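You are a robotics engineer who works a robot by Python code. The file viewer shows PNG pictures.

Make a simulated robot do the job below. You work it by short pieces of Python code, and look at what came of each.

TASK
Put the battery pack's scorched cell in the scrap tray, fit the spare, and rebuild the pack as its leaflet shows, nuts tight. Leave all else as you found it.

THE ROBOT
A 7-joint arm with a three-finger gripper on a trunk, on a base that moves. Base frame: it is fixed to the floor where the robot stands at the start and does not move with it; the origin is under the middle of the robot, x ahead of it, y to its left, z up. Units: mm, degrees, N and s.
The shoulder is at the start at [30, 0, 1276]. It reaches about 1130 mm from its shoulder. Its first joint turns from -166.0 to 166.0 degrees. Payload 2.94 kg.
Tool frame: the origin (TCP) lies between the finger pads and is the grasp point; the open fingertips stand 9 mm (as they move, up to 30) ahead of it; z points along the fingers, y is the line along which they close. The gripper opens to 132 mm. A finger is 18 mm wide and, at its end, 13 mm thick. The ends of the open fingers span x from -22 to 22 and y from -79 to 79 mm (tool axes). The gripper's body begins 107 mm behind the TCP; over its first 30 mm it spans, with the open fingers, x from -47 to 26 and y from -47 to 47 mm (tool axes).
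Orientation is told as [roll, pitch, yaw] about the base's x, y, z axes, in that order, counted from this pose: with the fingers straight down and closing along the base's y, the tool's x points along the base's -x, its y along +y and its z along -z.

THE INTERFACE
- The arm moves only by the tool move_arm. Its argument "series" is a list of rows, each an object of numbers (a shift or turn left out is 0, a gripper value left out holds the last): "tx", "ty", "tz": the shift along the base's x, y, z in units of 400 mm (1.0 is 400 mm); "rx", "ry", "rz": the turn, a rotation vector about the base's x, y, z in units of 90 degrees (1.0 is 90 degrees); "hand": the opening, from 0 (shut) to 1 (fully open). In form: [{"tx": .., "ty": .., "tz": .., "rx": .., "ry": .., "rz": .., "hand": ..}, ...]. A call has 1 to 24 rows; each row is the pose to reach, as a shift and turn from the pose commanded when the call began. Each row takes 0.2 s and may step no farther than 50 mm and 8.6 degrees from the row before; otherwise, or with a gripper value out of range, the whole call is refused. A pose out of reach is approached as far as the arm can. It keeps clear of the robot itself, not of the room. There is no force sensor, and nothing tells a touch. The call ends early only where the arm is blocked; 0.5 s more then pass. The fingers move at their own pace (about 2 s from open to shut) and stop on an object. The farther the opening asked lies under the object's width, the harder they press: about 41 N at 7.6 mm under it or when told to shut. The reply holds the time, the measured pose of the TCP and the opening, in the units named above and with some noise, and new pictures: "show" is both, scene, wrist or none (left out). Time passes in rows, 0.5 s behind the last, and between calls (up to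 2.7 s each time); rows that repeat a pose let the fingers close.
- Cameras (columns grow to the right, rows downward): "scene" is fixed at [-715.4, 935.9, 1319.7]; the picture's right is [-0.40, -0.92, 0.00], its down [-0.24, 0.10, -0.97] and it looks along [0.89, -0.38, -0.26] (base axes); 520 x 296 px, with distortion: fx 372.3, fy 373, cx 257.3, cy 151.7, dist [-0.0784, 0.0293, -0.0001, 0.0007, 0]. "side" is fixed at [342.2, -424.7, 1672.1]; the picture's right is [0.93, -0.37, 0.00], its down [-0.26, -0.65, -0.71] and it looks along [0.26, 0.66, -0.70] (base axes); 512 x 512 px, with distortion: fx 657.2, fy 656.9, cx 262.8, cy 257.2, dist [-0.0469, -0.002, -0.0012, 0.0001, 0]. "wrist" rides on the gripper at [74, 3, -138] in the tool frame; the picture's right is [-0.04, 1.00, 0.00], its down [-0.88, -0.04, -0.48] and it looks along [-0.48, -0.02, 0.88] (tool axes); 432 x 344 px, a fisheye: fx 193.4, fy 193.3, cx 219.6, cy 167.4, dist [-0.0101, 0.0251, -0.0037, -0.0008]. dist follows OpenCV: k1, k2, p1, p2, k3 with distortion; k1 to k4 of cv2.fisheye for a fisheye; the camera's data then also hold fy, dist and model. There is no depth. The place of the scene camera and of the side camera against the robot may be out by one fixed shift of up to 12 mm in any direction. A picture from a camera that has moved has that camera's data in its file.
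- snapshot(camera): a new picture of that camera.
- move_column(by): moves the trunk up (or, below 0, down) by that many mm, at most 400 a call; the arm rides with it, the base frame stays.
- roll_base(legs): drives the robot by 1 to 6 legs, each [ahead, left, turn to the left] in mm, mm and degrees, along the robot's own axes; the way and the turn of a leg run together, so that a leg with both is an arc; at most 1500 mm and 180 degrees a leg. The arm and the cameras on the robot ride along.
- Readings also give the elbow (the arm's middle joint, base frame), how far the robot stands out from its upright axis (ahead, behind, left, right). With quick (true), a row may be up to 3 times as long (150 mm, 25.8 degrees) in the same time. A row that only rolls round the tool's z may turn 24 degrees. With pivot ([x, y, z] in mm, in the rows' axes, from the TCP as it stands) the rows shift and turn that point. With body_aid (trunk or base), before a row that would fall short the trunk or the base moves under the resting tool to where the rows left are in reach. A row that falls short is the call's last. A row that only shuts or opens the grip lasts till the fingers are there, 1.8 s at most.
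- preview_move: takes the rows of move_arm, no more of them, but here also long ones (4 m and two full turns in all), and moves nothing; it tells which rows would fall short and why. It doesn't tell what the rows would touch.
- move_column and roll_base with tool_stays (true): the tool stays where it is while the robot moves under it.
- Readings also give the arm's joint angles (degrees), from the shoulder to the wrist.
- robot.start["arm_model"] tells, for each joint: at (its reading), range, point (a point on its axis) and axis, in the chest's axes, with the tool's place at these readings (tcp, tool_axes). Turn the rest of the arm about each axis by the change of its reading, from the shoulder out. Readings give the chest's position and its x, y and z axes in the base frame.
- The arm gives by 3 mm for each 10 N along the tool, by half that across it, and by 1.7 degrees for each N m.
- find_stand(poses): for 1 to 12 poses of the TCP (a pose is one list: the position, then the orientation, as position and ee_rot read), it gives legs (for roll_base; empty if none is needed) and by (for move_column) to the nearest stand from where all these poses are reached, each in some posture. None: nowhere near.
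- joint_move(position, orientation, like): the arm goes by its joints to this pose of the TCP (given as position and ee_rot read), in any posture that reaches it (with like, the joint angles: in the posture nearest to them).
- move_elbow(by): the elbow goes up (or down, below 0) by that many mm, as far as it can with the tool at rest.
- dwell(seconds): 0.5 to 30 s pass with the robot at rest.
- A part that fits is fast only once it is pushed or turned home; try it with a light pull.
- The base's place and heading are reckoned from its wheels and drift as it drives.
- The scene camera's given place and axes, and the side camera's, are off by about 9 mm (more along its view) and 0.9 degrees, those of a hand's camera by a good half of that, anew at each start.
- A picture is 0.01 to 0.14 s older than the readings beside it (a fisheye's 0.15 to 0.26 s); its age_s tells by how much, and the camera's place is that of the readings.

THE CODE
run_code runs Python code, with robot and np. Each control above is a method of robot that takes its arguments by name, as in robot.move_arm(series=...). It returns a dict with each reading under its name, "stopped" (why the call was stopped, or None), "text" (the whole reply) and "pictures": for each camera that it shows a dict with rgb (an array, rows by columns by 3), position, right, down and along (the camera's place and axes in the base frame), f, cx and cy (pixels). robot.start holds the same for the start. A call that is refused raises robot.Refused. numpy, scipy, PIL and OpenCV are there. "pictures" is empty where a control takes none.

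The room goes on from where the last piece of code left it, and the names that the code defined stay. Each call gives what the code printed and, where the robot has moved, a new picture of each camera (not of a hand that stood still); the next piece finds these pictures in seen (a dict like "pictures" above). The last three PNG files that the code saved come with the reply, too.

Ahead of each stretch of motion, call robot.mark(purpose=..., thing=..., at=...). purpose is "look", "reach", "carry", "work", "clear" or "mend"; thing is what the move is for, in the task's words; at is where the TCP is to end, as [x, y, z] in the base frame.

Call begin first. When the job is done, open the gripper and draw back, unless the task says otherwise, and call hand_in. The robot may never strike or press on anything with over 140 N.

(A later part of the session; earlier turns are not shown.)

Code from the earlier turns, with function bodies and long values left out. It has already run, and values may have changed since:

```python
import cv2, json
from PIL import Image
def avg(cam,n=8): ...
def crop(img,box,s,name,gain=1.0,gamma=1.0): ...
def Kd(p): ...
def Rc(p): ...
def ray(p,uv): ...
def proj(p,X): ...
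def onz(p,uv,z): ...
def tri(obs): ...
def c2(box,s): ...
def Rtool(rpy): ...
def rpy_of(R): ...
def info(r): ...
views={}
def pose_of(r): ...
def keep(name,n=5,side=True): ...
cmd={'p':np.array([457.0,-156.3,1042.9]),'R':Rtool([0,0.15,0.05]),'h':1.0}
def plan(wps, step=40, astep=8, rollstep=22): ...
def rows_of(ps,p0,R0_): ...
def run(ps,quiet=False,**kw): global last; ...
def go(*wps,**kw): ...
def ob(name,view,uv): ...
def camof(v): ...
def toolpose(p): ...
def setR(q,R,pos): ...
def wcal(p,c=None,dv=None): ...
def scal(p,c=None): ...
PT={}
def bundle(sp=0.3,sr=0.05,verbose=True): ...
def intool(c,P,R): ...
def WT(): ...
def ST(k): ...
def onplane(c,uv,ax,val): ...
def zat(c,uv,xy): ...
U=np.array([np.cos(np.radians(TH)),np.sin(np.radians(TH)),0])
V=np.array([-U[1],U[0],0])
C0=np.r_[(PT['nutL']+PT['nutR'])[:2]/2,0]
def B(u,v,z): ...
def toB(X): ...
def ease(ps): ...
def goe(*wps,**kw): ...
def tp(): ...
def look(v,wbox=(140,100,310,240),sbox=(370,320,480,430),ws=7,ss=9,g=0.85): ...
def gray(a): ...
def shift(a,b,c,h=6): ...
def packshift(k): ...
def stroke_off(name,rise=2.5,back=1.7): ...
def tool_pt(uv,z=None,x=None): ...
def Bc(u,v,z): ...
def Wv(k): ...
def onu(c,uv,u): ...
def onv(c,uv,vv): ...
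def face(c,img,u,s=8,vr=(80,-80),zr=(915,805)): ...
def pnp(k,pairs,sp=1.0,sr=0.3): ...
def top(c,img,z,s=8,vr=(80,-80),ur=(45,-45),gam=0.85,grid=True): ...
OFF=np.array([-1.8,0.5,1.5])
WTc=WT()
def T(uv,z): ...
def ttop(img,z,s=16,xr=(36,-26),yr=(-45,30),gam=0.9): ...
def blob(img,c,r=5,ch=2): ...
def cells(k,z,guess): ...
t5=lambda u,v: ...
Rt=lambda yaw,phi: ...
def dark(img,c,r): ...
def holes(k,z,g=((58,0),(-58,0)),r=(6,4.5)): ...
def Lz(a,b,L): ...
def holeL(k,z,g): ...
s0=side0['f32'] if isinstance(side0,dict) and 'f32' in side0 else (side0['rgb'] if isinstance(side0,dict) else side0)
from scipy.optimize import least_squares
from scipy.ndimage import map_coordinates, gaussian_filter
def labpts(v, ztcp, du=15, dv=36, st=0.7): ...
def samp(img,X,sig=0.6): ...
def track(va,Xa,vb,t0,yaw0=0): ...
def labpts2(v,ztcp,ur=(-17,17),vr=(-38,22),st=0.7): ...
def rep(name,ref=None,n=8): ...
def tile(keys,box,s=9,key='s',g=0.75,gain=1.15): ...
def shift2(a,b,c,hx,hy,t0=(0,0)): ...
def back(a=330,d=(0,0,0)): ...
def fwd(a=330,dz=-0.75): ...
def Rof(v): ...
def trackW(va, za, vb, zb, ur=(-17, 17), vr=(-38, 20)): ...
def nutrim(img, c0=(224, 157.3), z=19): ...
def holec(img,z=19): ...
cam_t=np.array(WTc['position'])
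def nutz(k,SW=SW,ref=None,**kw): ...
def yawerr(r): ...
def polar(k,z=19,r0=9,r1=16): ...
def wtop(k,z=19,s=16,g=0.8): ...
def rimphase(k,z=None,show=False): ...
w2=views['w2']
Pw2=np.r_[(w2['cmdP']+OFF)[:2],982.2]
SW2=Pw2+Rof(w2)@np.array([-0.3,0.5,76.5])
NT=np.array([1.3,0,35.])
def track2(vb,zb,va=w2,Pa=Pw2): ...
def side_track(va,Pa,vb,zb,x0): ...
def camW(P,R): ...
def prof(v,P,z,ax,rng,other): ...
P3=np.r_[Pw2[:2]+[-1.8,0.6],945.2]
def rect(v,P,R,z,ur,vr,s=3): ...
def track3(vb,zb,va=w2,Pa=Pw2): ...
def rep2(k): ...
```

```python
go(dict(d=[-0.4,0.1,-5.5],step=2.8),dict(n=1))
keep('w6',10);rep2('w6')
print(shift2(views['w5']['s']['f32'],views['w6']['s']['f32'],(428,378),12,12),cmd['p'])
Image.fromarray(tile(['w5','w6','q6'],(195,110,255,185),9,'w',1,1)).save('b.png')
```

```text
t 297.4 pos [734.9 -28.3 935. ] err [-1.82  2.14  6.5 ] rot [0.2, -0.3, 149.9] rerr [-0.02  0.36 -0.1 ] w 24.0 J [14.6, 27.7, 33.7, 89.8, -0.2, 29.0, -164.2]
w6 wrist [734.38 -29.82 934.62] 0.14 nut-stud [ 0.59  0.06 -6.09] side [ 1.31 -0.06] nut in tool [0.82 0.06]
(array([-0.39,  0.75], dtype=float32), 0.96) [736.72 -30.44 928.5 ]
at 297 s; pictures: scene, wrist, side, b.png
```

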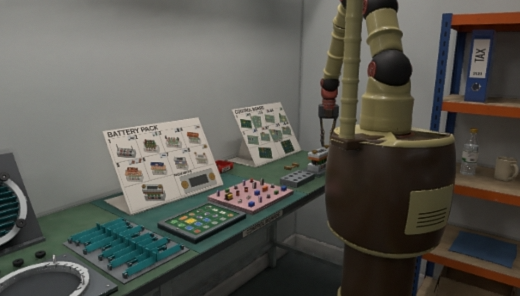

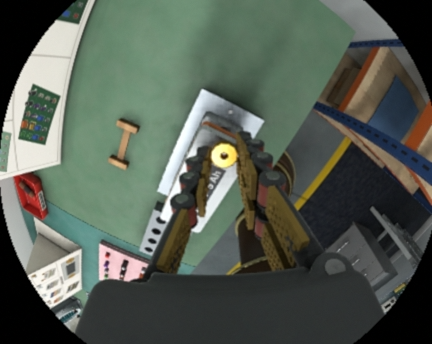

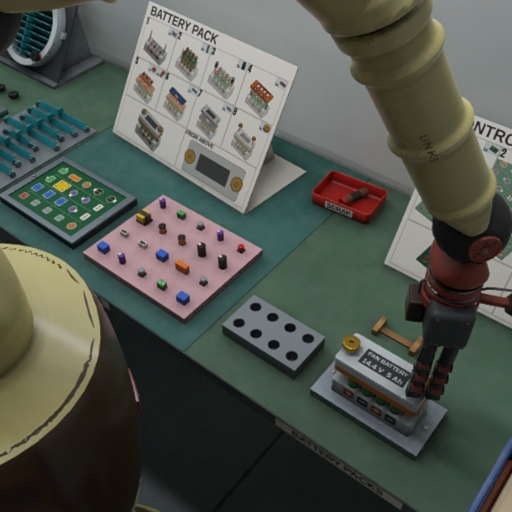

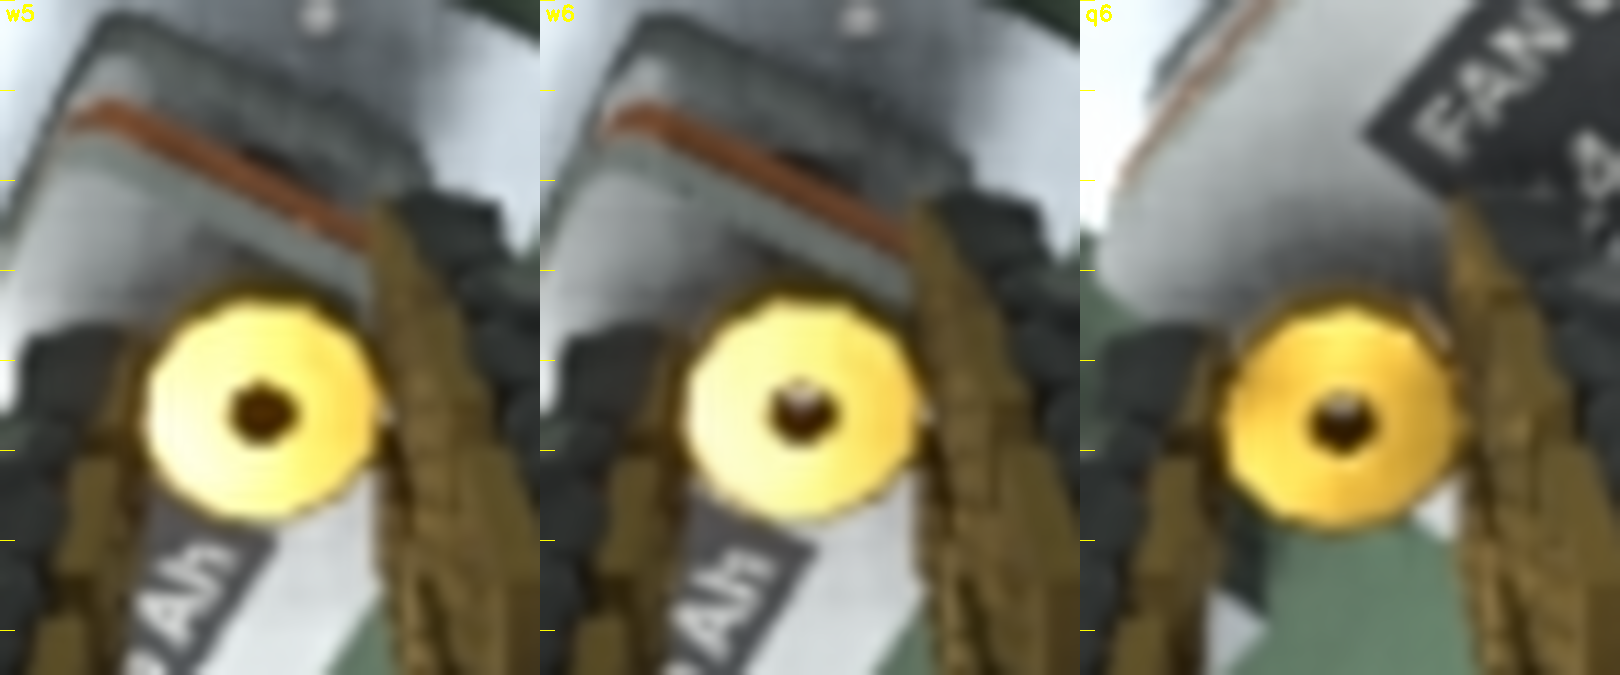

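```python
robot.mark(purpose="work",thing="second nut",at=list(B(0.2,-58.8,928)))
r=go(dict(dyaw=-8,d=[0,0,1.3]),dict(dyaw=-314,astep=23),dict(dyaw=-6))
keep('w7',4)
def nutz2(k):
    v=views[k];P,R,e=track3(v,v['r']['position'][2]);h=holec(v['w']['f32']);o=P+R@cam_t;d=R@(h-cam_t)
    t=((SW2-o)[:2]@d[:2])/(d[:2]@d[:2]);Q=o+t*d
    print(k,'P',np.round(P,1),e,'hole',np.round(h[:2],2),'nut z',round(Q[2],1),'miss',np.round((Q-SW2)[:2],2),'tcp-stud',np.round((P-SW2)[:2],2))
nutz2('w6')
back(328,d=(0.2,-0.2,0));keep('w8o',6);nutz2('w8o')
fwd(328);keep('w8',4)
back(328);v=keep('w9o',6);nutz2('w9o')
Image.fromarray(tile(['w6','w8o','w9o'],(195,120,255,185),9,'w',1,1)).save('b.png')
print(shift2(s0,v['s']['f32'],(349,393),8,8),shift2(s0,v['s']['f32'],(390,420),8,8))
```

```text
t 301.0 pos [734.7 -29.  934. ] err [-2.02  1.44  4.2 ] rot [0.1, -0.1, -178.0] rerr [-0.1  0.1  0. ] w 24.0 J [14.7, 26.8, 35.2, 89.1, -0.1, 28.8, 163.4]
w6 P [734.4 -29.8 934.6] 0.14 hole [2.54 0.51] nut z 911.8 miss [-0.06 -0.12] tcp-stud [-0.31  0.72]
w8o P [735.6 -28.8 923.8] 0.53 hole [2.26 0.4 ] nut z 900.1 miss [0.76 1.35] tcp-stud [0.95 1.75]
t 309.7 pos [736.  -29.1 931.8] err [-0.92  1.54  2.75] rot [0.0, -0.1, -178.1] rerr [-0.   0.1 -0.1] w 24.2 J [14.7, 26.1, 36.9, 88.0, 0.0, 28.8, 163.3]
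w9o P [735.8 -28.4 919.8] 0.74 hole [2.38 0.53] nut z 896.2 miss [0.84 1.53] tcp-stud [1.07 2.12]
(array([-0.3 , -0.34], dtype=float32), 0.98) (array([-0.44, -0.22], dtype=float32), 0.99)
at 314 s; pictures: scene, wrist, side, b.png
```

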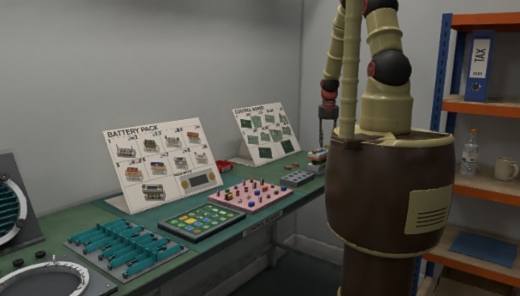

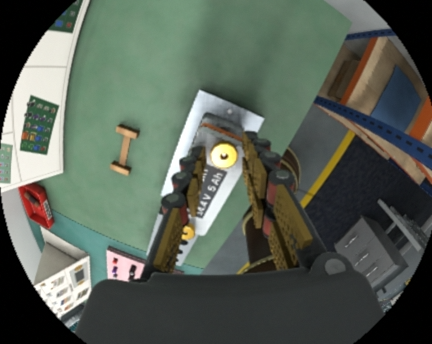

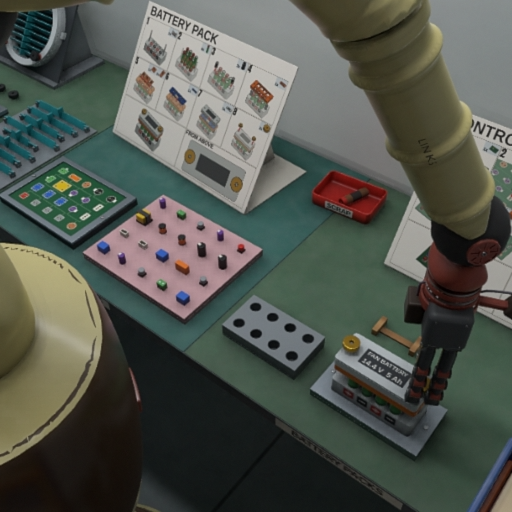

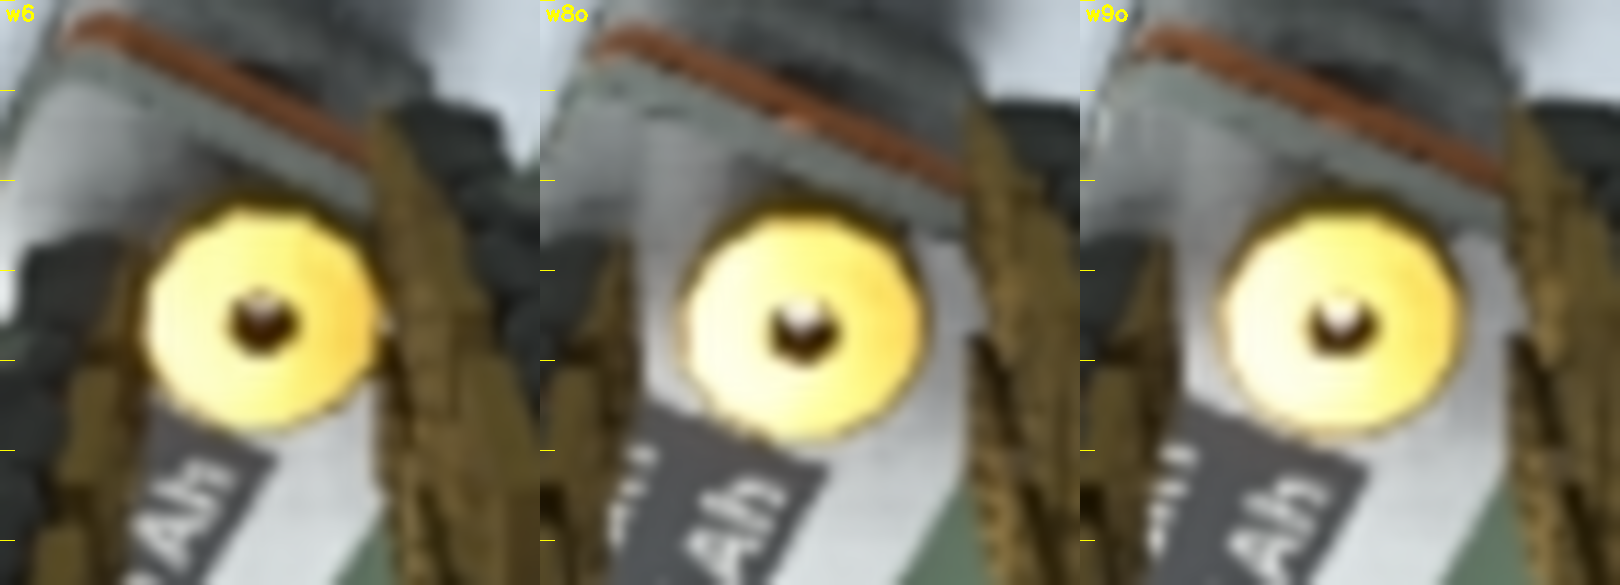

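```python
fwd(328,-0.9);keep('w9',4)
back(328,d=(0.2,-0.1,-0.5));keep('w10o',6)
r=fwd(328,-0.8);keep('w10',4)
assert yawerr(r)[2]<0.4
back(328);v=keep('w11o',6)
r=go(dict(w=15),dict(dyaw=-8,d=[0,0,-0.5]),dict(dyaw=-80),quiet=True)
tot=88;print(tot,yawerr(r),r['width'],r['position'])
while tot<320 and yawerr(r)[2]<0.4:
    a=min(44,328-tot);r=go(dict(dyaw=-a),quiet=True);tot+=a;print(tot,yawerr(r),r['width'],r['position'])
v=keep('w11',8)
Image.fromarray(tile(['w9o','w10o','w11o'],(195,120,255,185),9,'w',1,1)).save('b.png')
crop(v['s']['f32'],(290,280,480,450),6,'a.png',1.15,0.75)
print(shift2(s0,v['s']['f32'],(349,393),8,8),shift2(s0,v['s']['f32'],(390,420),8,8))
```

```text
t 318.4 pos [734.9 -29.5 929.6] err [-2.02  1.14  1.45] rot [0.1, -0.1, -178.1] rerr [-0.1  0.1 -0.1] w 24.4 J [14.8, 25.8, 37.8, 87.2, 0.2, 29.1, 163.2]
t 327.2 pos [736.5 -29.2 928.4] err [-0.62  1.54  1.55] rot [0.2, -0.1, -178.0] rerr [-0.2   0.09  0.  ] w 24.0 J [14.6, 27.1, 35.8, 88.6, -0.4, 28.4, 163.8]
88 [ 0.18 -0.09 -0.1 ] 24.5 [734.5, -29.8, 927.4]
132 [-0.06 -0.13  0.2 ] 24.0 [733.9, -29.9, 927.4]
176 [-0.    0.22  0.3 ] 24.0 [734.1, -30.8, 928.2]
220 [0.09 0.03 0.8 ] 24.4 [734.3, -29.3, 927.8]
(array([-0.21, -0.3 ], dtype=float32), 0.97) (array([-0.43, -0.02], dtype=float32), 0.99)
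at 336 s; pictures: scene, wrist, side, b.png, a.png
```

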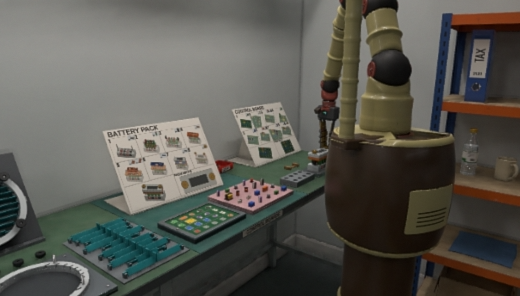

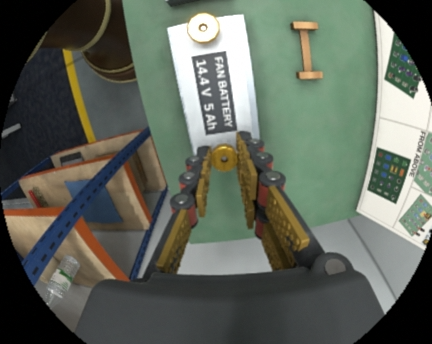

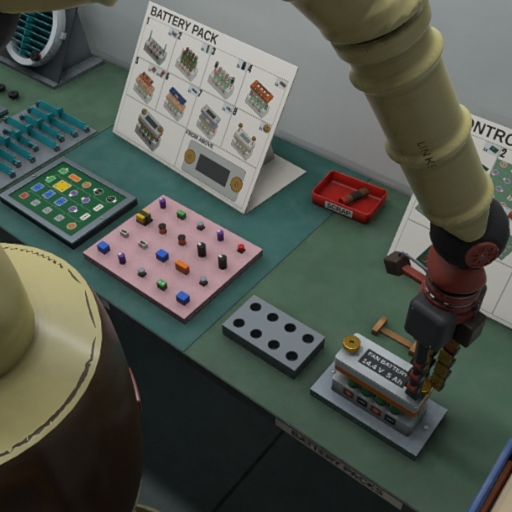

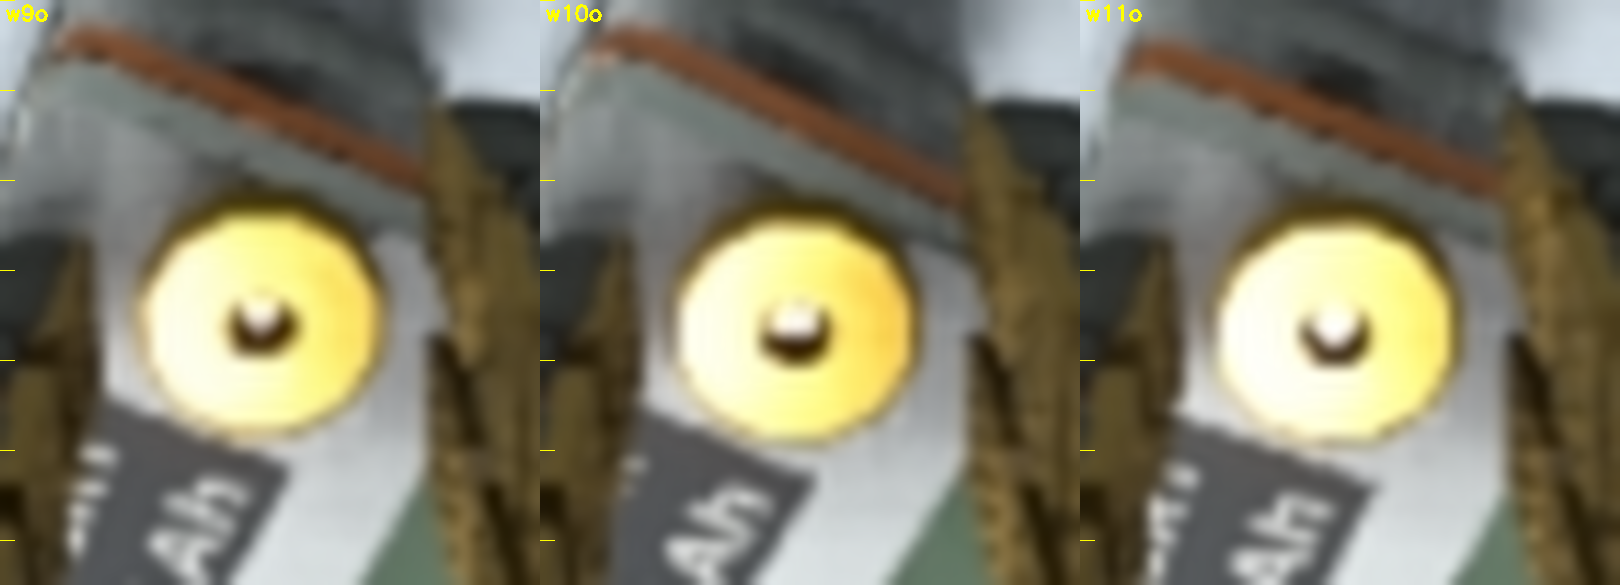

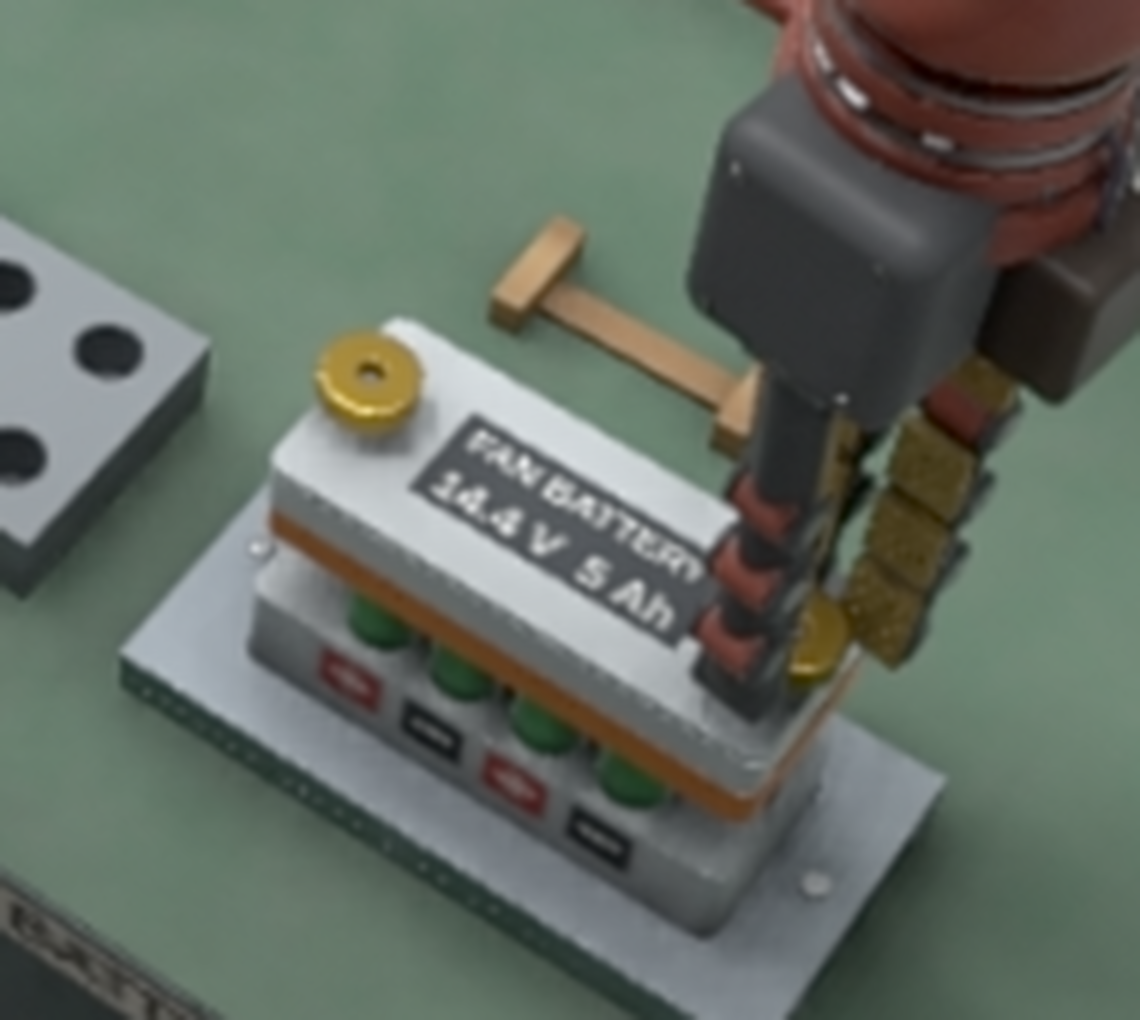

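```python
for i in range(4):
    r=go(dict(dyaw=-10),quiet=True);tot+=10;e=yawerr(r)[2];print(tot,yawerr(r),r['width'],r['position'])
    v=keep('w12_%d'%i,12)
    if e>2.0: break
print(shift2(s0,v['s']['f32'],(349,393),8,8),shift2(s0,v['s']['f32'],(390,420),8,8))
Image.fromarray(tile([k for k in ['w11','w12_0','w12_1','w12_2','w12_3'] if k in views]+[s0],(409,370,437,402),10)).save('b.png')
```

```text
230 [0.18 0.13 0.2 ] 24.4 [735.3, -30.0, 926.5]
240 [ 0.  -0.1  0.4] 24.4 [734.4, -31.2, 927.8]
250 [0.12 0.08 0.5 ] 24.0 [734.7, -29.5, 926.9]
260 [0.07 0.19 0.7 ] 24.0 [734.7, -29.5, 927.7]
(array([-0.26, -0.33], dtype=float32), 0.98) (array([-0.5 , -0.12], dtype=float32), 0.99)
at 339 s; pictures: scene, wrist, side, b.png
```

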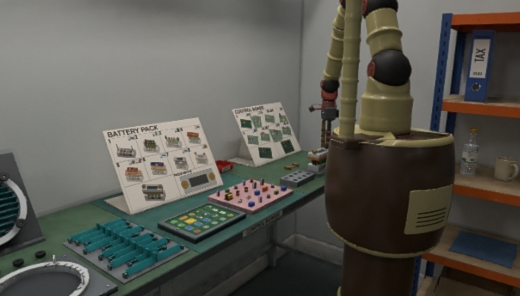

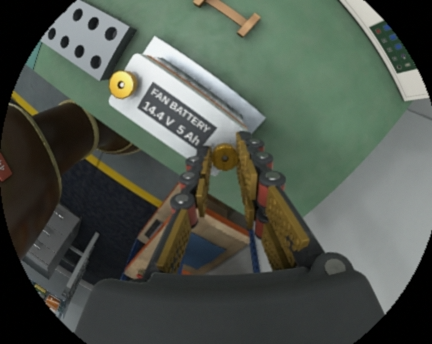

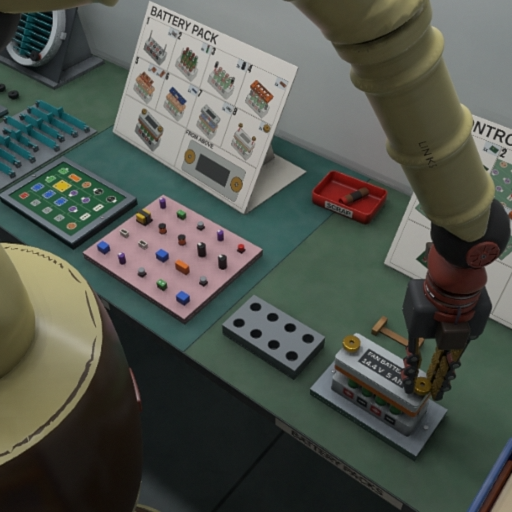

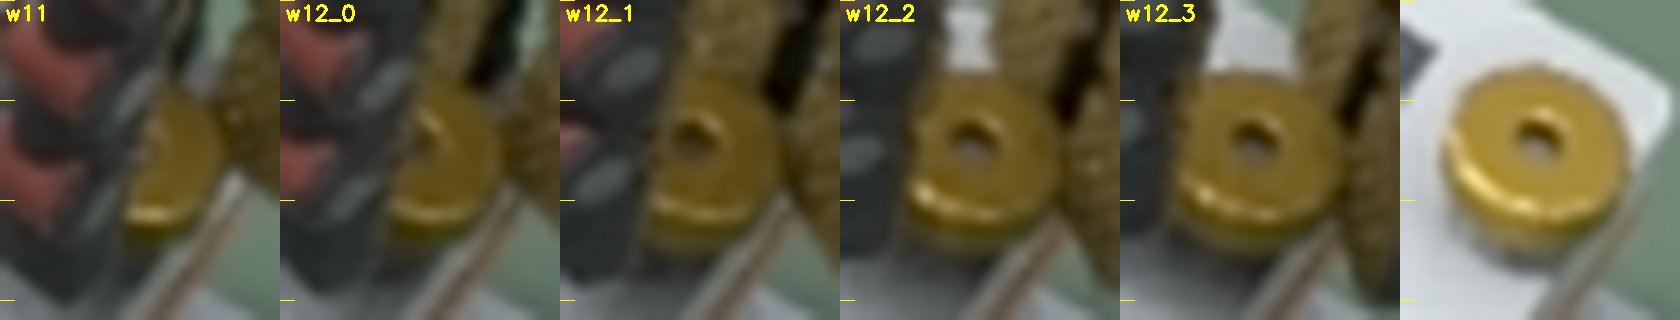

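```python
def hp(img,box,s=16):
    g=img.mean(2);h=g-gaussian_filter(g,2.0);h=h/ (gaussian_filter(g,2.0)+20)
    a=np.clip(128+420*h[box[1]:box[3],box[0]:box[2]],0,255).astype(np.float32)
    return np.clip(cv2.resize(a,None,fx=s,fy=s,interpolation=cv2.INTER_LANCZOS4),0,255).astype(np.uint8)
Image.fromarray(np.hstack([hp(views[k]['s']['f32'],(411,374,435,398)) for k in ['w12_0','w12_1','w12_2','w12_3']])).save('a.png')
Image.fromarray(np.hstack([wtop(k,s=12,g=0.7) for k in ['w12_0','w12_1','w12_2','w12_3']])).save('b.png')
Image.fromarray(np.hstack([hp(views[k]['s']['f32'],(339,331,363,355)) for k in ['q12_3','q12_4','q12_5','w0']])).save('c.png')
```

```text
at 339 s; pictures: a.png, b.png, c.png
```

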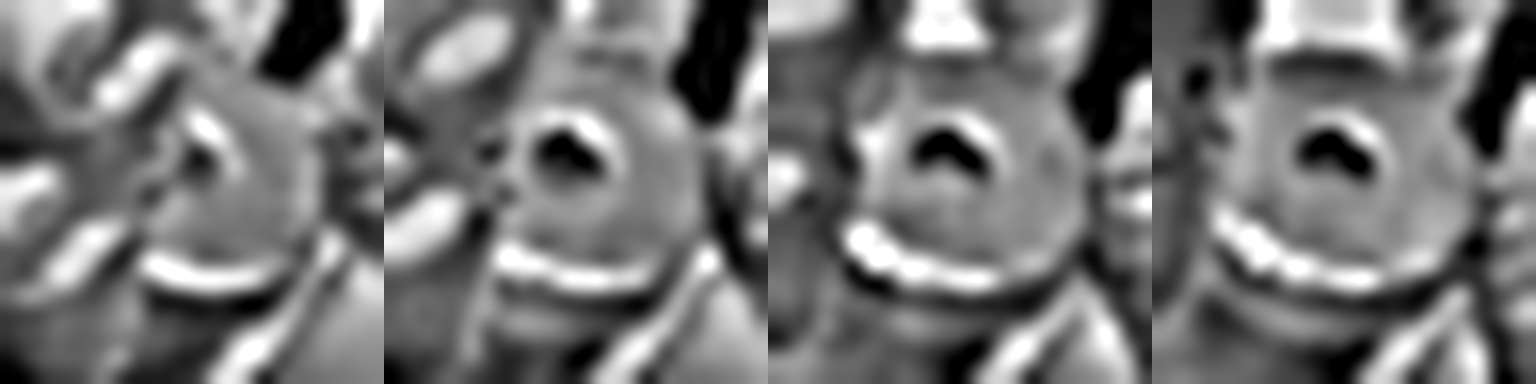

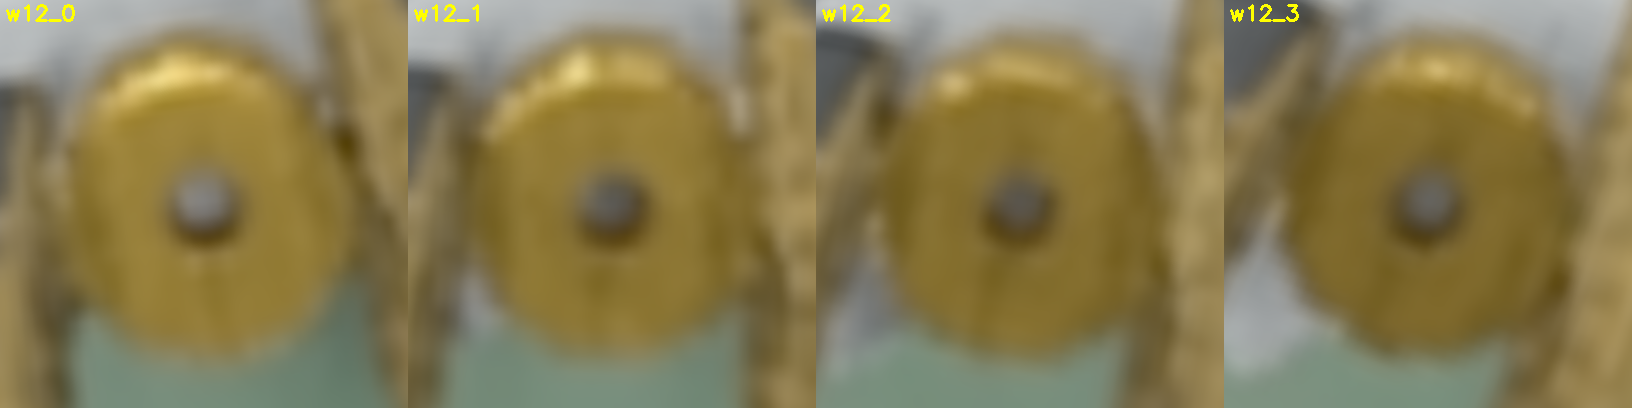

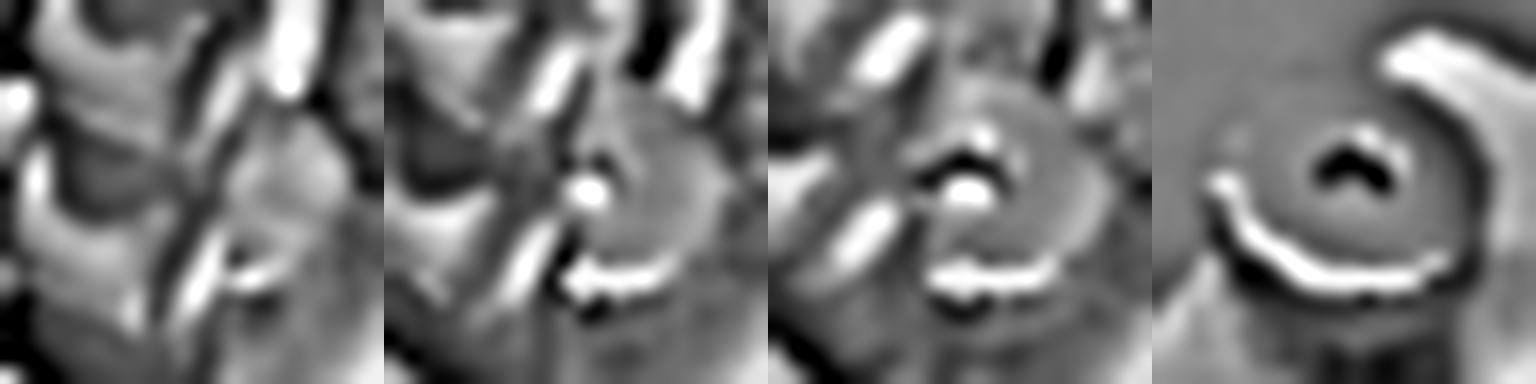

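```python
for i in range(4,7):
    r=go(dict(dyaw=-10),quiet=True);tot+=10;e=yawerr(r)[2];print(tot,yawerr(r),r['width'],r['position'])
    v=keep('w12_%d'%i,12)
    if e>2.0: break
Image.fromarray(np.hstack([hp(views[k]['s']['f32'],(411,374,435,398)) for k in ['w12_3','w12_4','w12_5','w12_6'] if k in views])).save('a.png')
Image.fromarray(tile([k for k in ['w12_3','w12_4','w12_5','w12_6'] if k in views]+[s0],(409,370,437,402),10)).save('b.png')
```

```text
270 [0.36 0.03 1.  ] 24.0 [736.4, -29.1, 928.1]
280 [0.2  0.09 0.3 ] 24.0 [734.9, -30.3, 928.1]
290 [0.02 0.28 0.6 ] 24.0 [734.7, -29.4, 928.0]
at 341 s; pictures: scene, wrist, side, a.png, b.png
```

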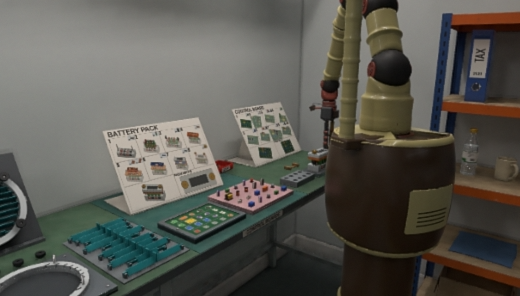

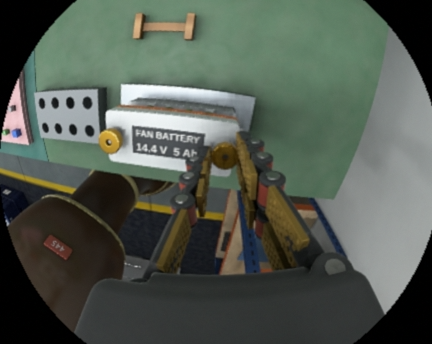

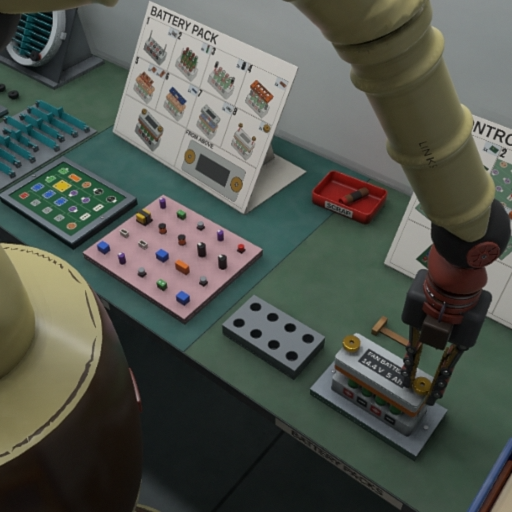

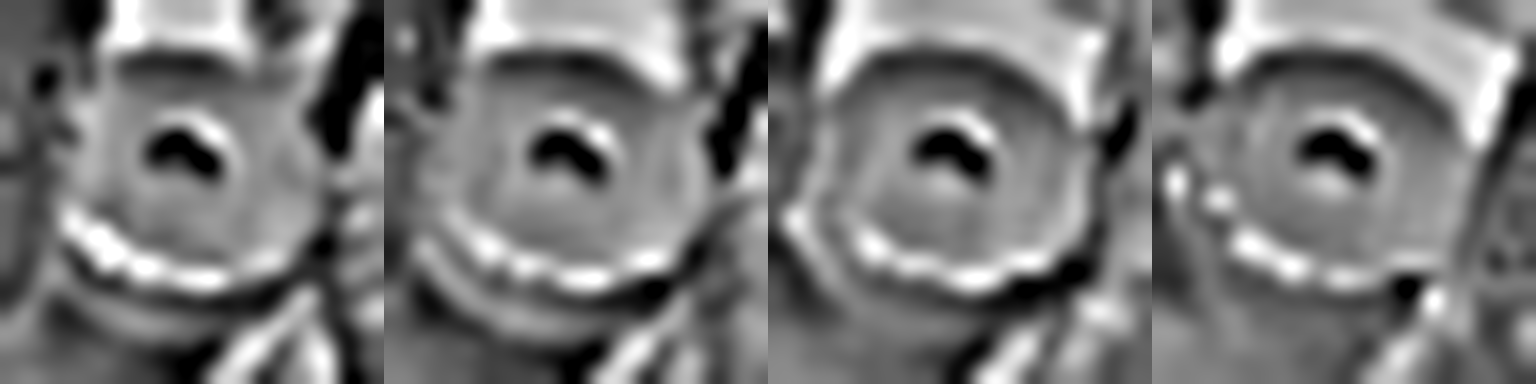

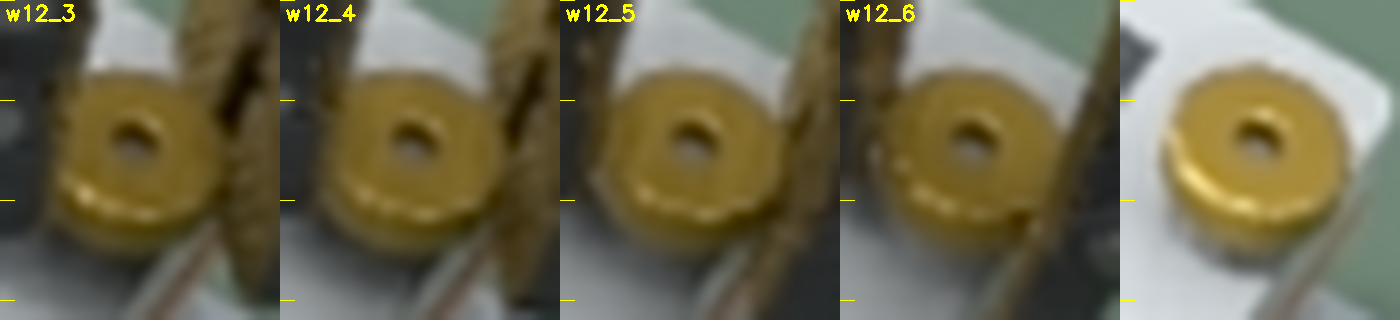

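```python
robot.mark(purpose="clear",thing="battery pack",at=list(B(-60,-58.8,1080)))
ps=plan([dict(w=44),dict(n=1),dict(d=[0,0,35],step=35),dict(p=Bc(-60,-58.8,1080),w=100,ramp=True)])
run(ease(ps)+[ps[-1]])
v=keep('end',12)
Image.fromarray(tile([s0,'end'],(305,310,455,460),5)).save('a.png')
d=np.abs(v['s']['f32']/v['s']['f32'][200:300,60:260].mean()-s0/s0[200:300,60:260].mean()).max(2)
Image.fromarray(np.hstack([cv2.resize(np.clip(v['s']['f32'],0,255).astype(np.uint8),None,fx=1.6,fy=1.6),cv2.resize(np.repeat(np.clip(d*400,0,255).astype(np.uint8)[...,None],3,2),None,fx=1.6,fy=1.6)])).save('b.png')
crop(v['w']['f32'],(0,0,432,300),3,'c.png',1.0,1.0)
for k,c in dict(nutL=(351,343),nutR=(423,385),label=(385,368),base=(390,420)).items(): print(k,shift2(s0,v['s']['f32'],c,7,7))
```

```text
t 343.3 pos [ 682.3  -59.5 1080.9] err [-3.48  1.51  2.4 ] rot [0.1, -0.2, -140.1] rerr [-0.21  0.09 -0.1 ] w 99.4 J [19.3, 9.1, 32.4, 98.3, -0.2, 40.2, 121.0]
nutL (array([ 0.03, -0.41], dtype=float32), 0.96)
nutR (array([-0.5,  0.2], dtype=float32), 0.96)
label (array([-0.23, -0.41], dtype=float32), 0.97)
base (array([-0.52, -0.13], dtype=float32), 0.99)
at 343 s; pictures: scene, wrist, side, a.png, b.png, c.png
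```

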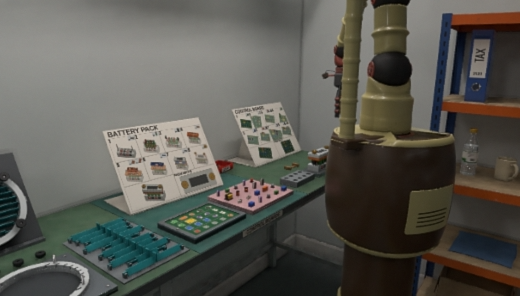

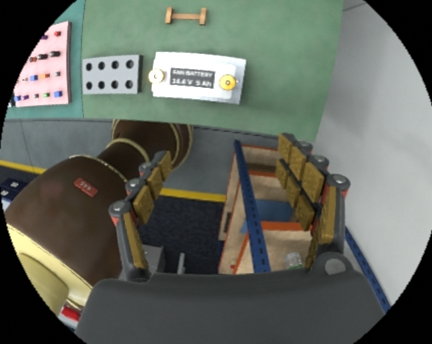

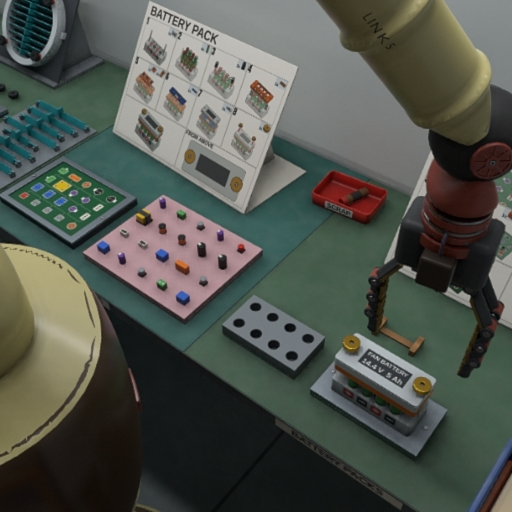

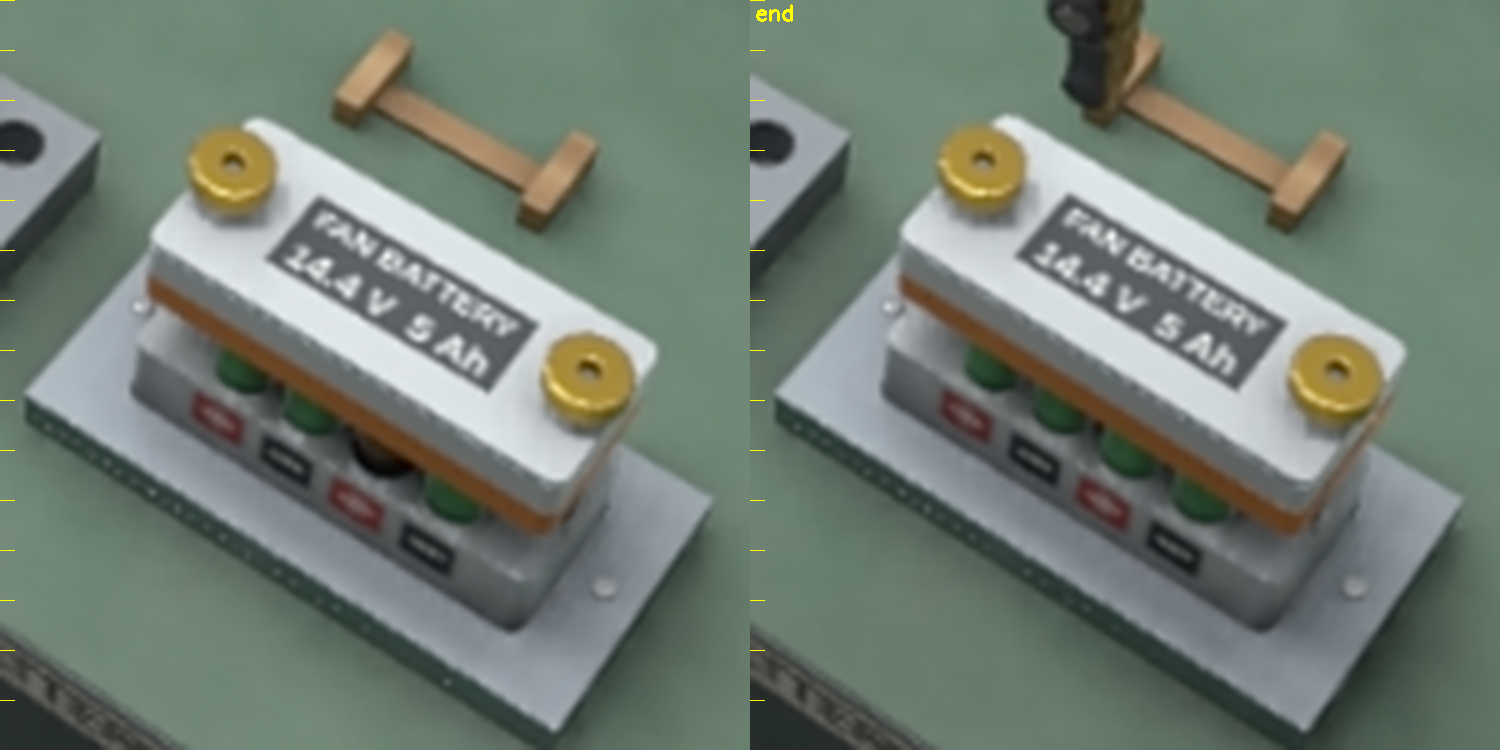

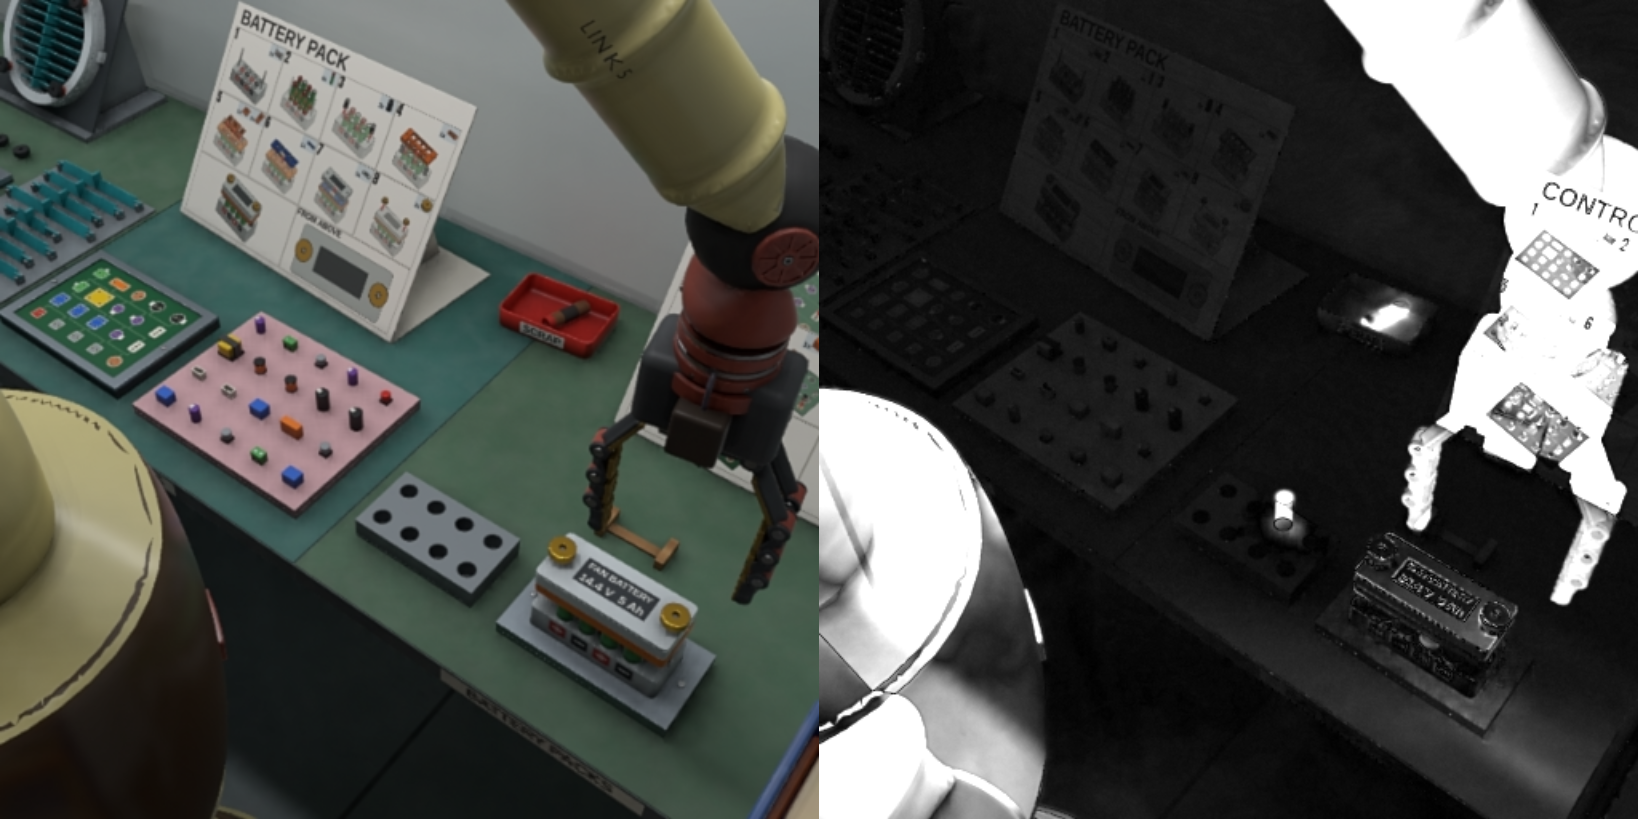

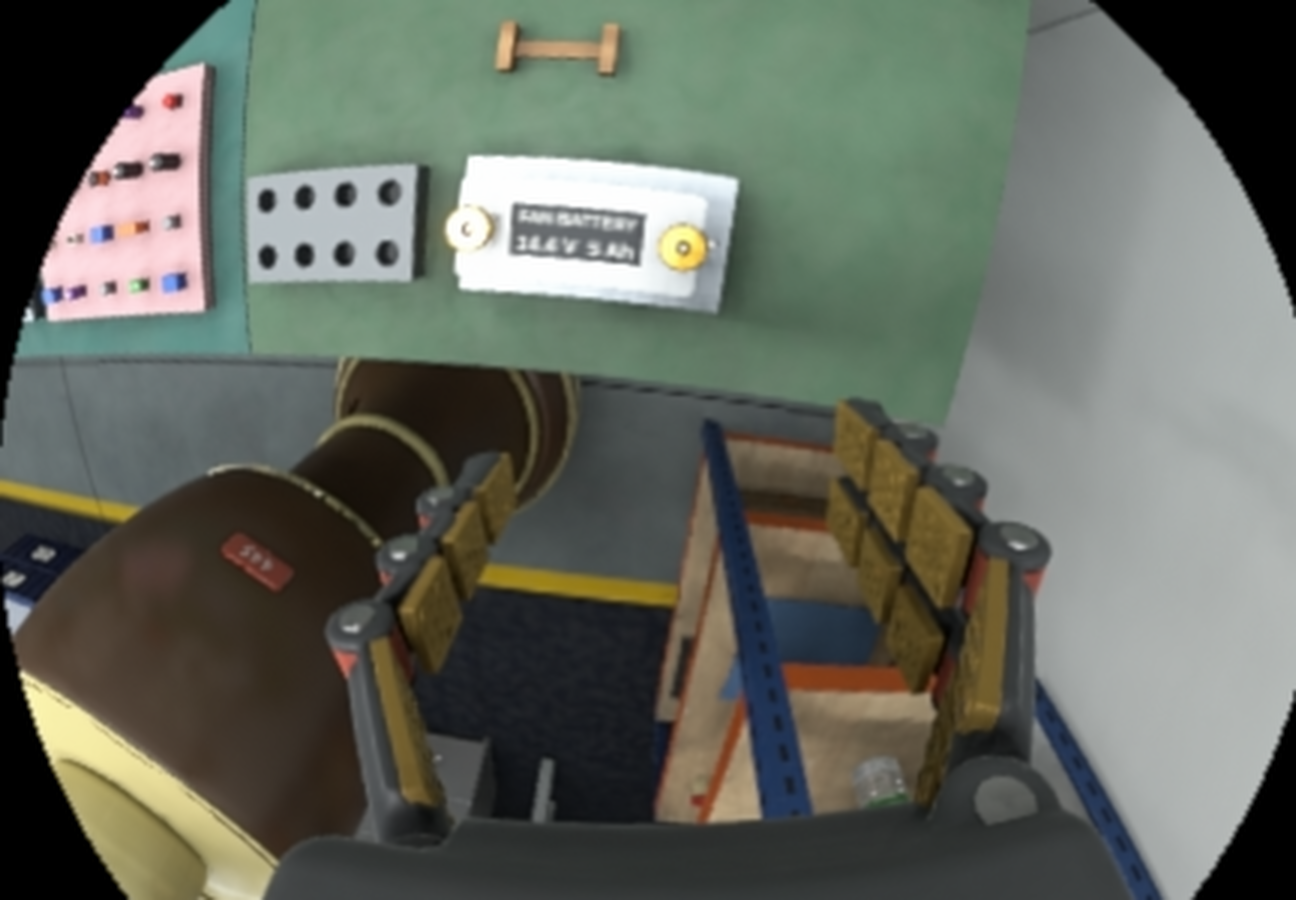

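Request:
hand_in()

```text
Handed in.
```

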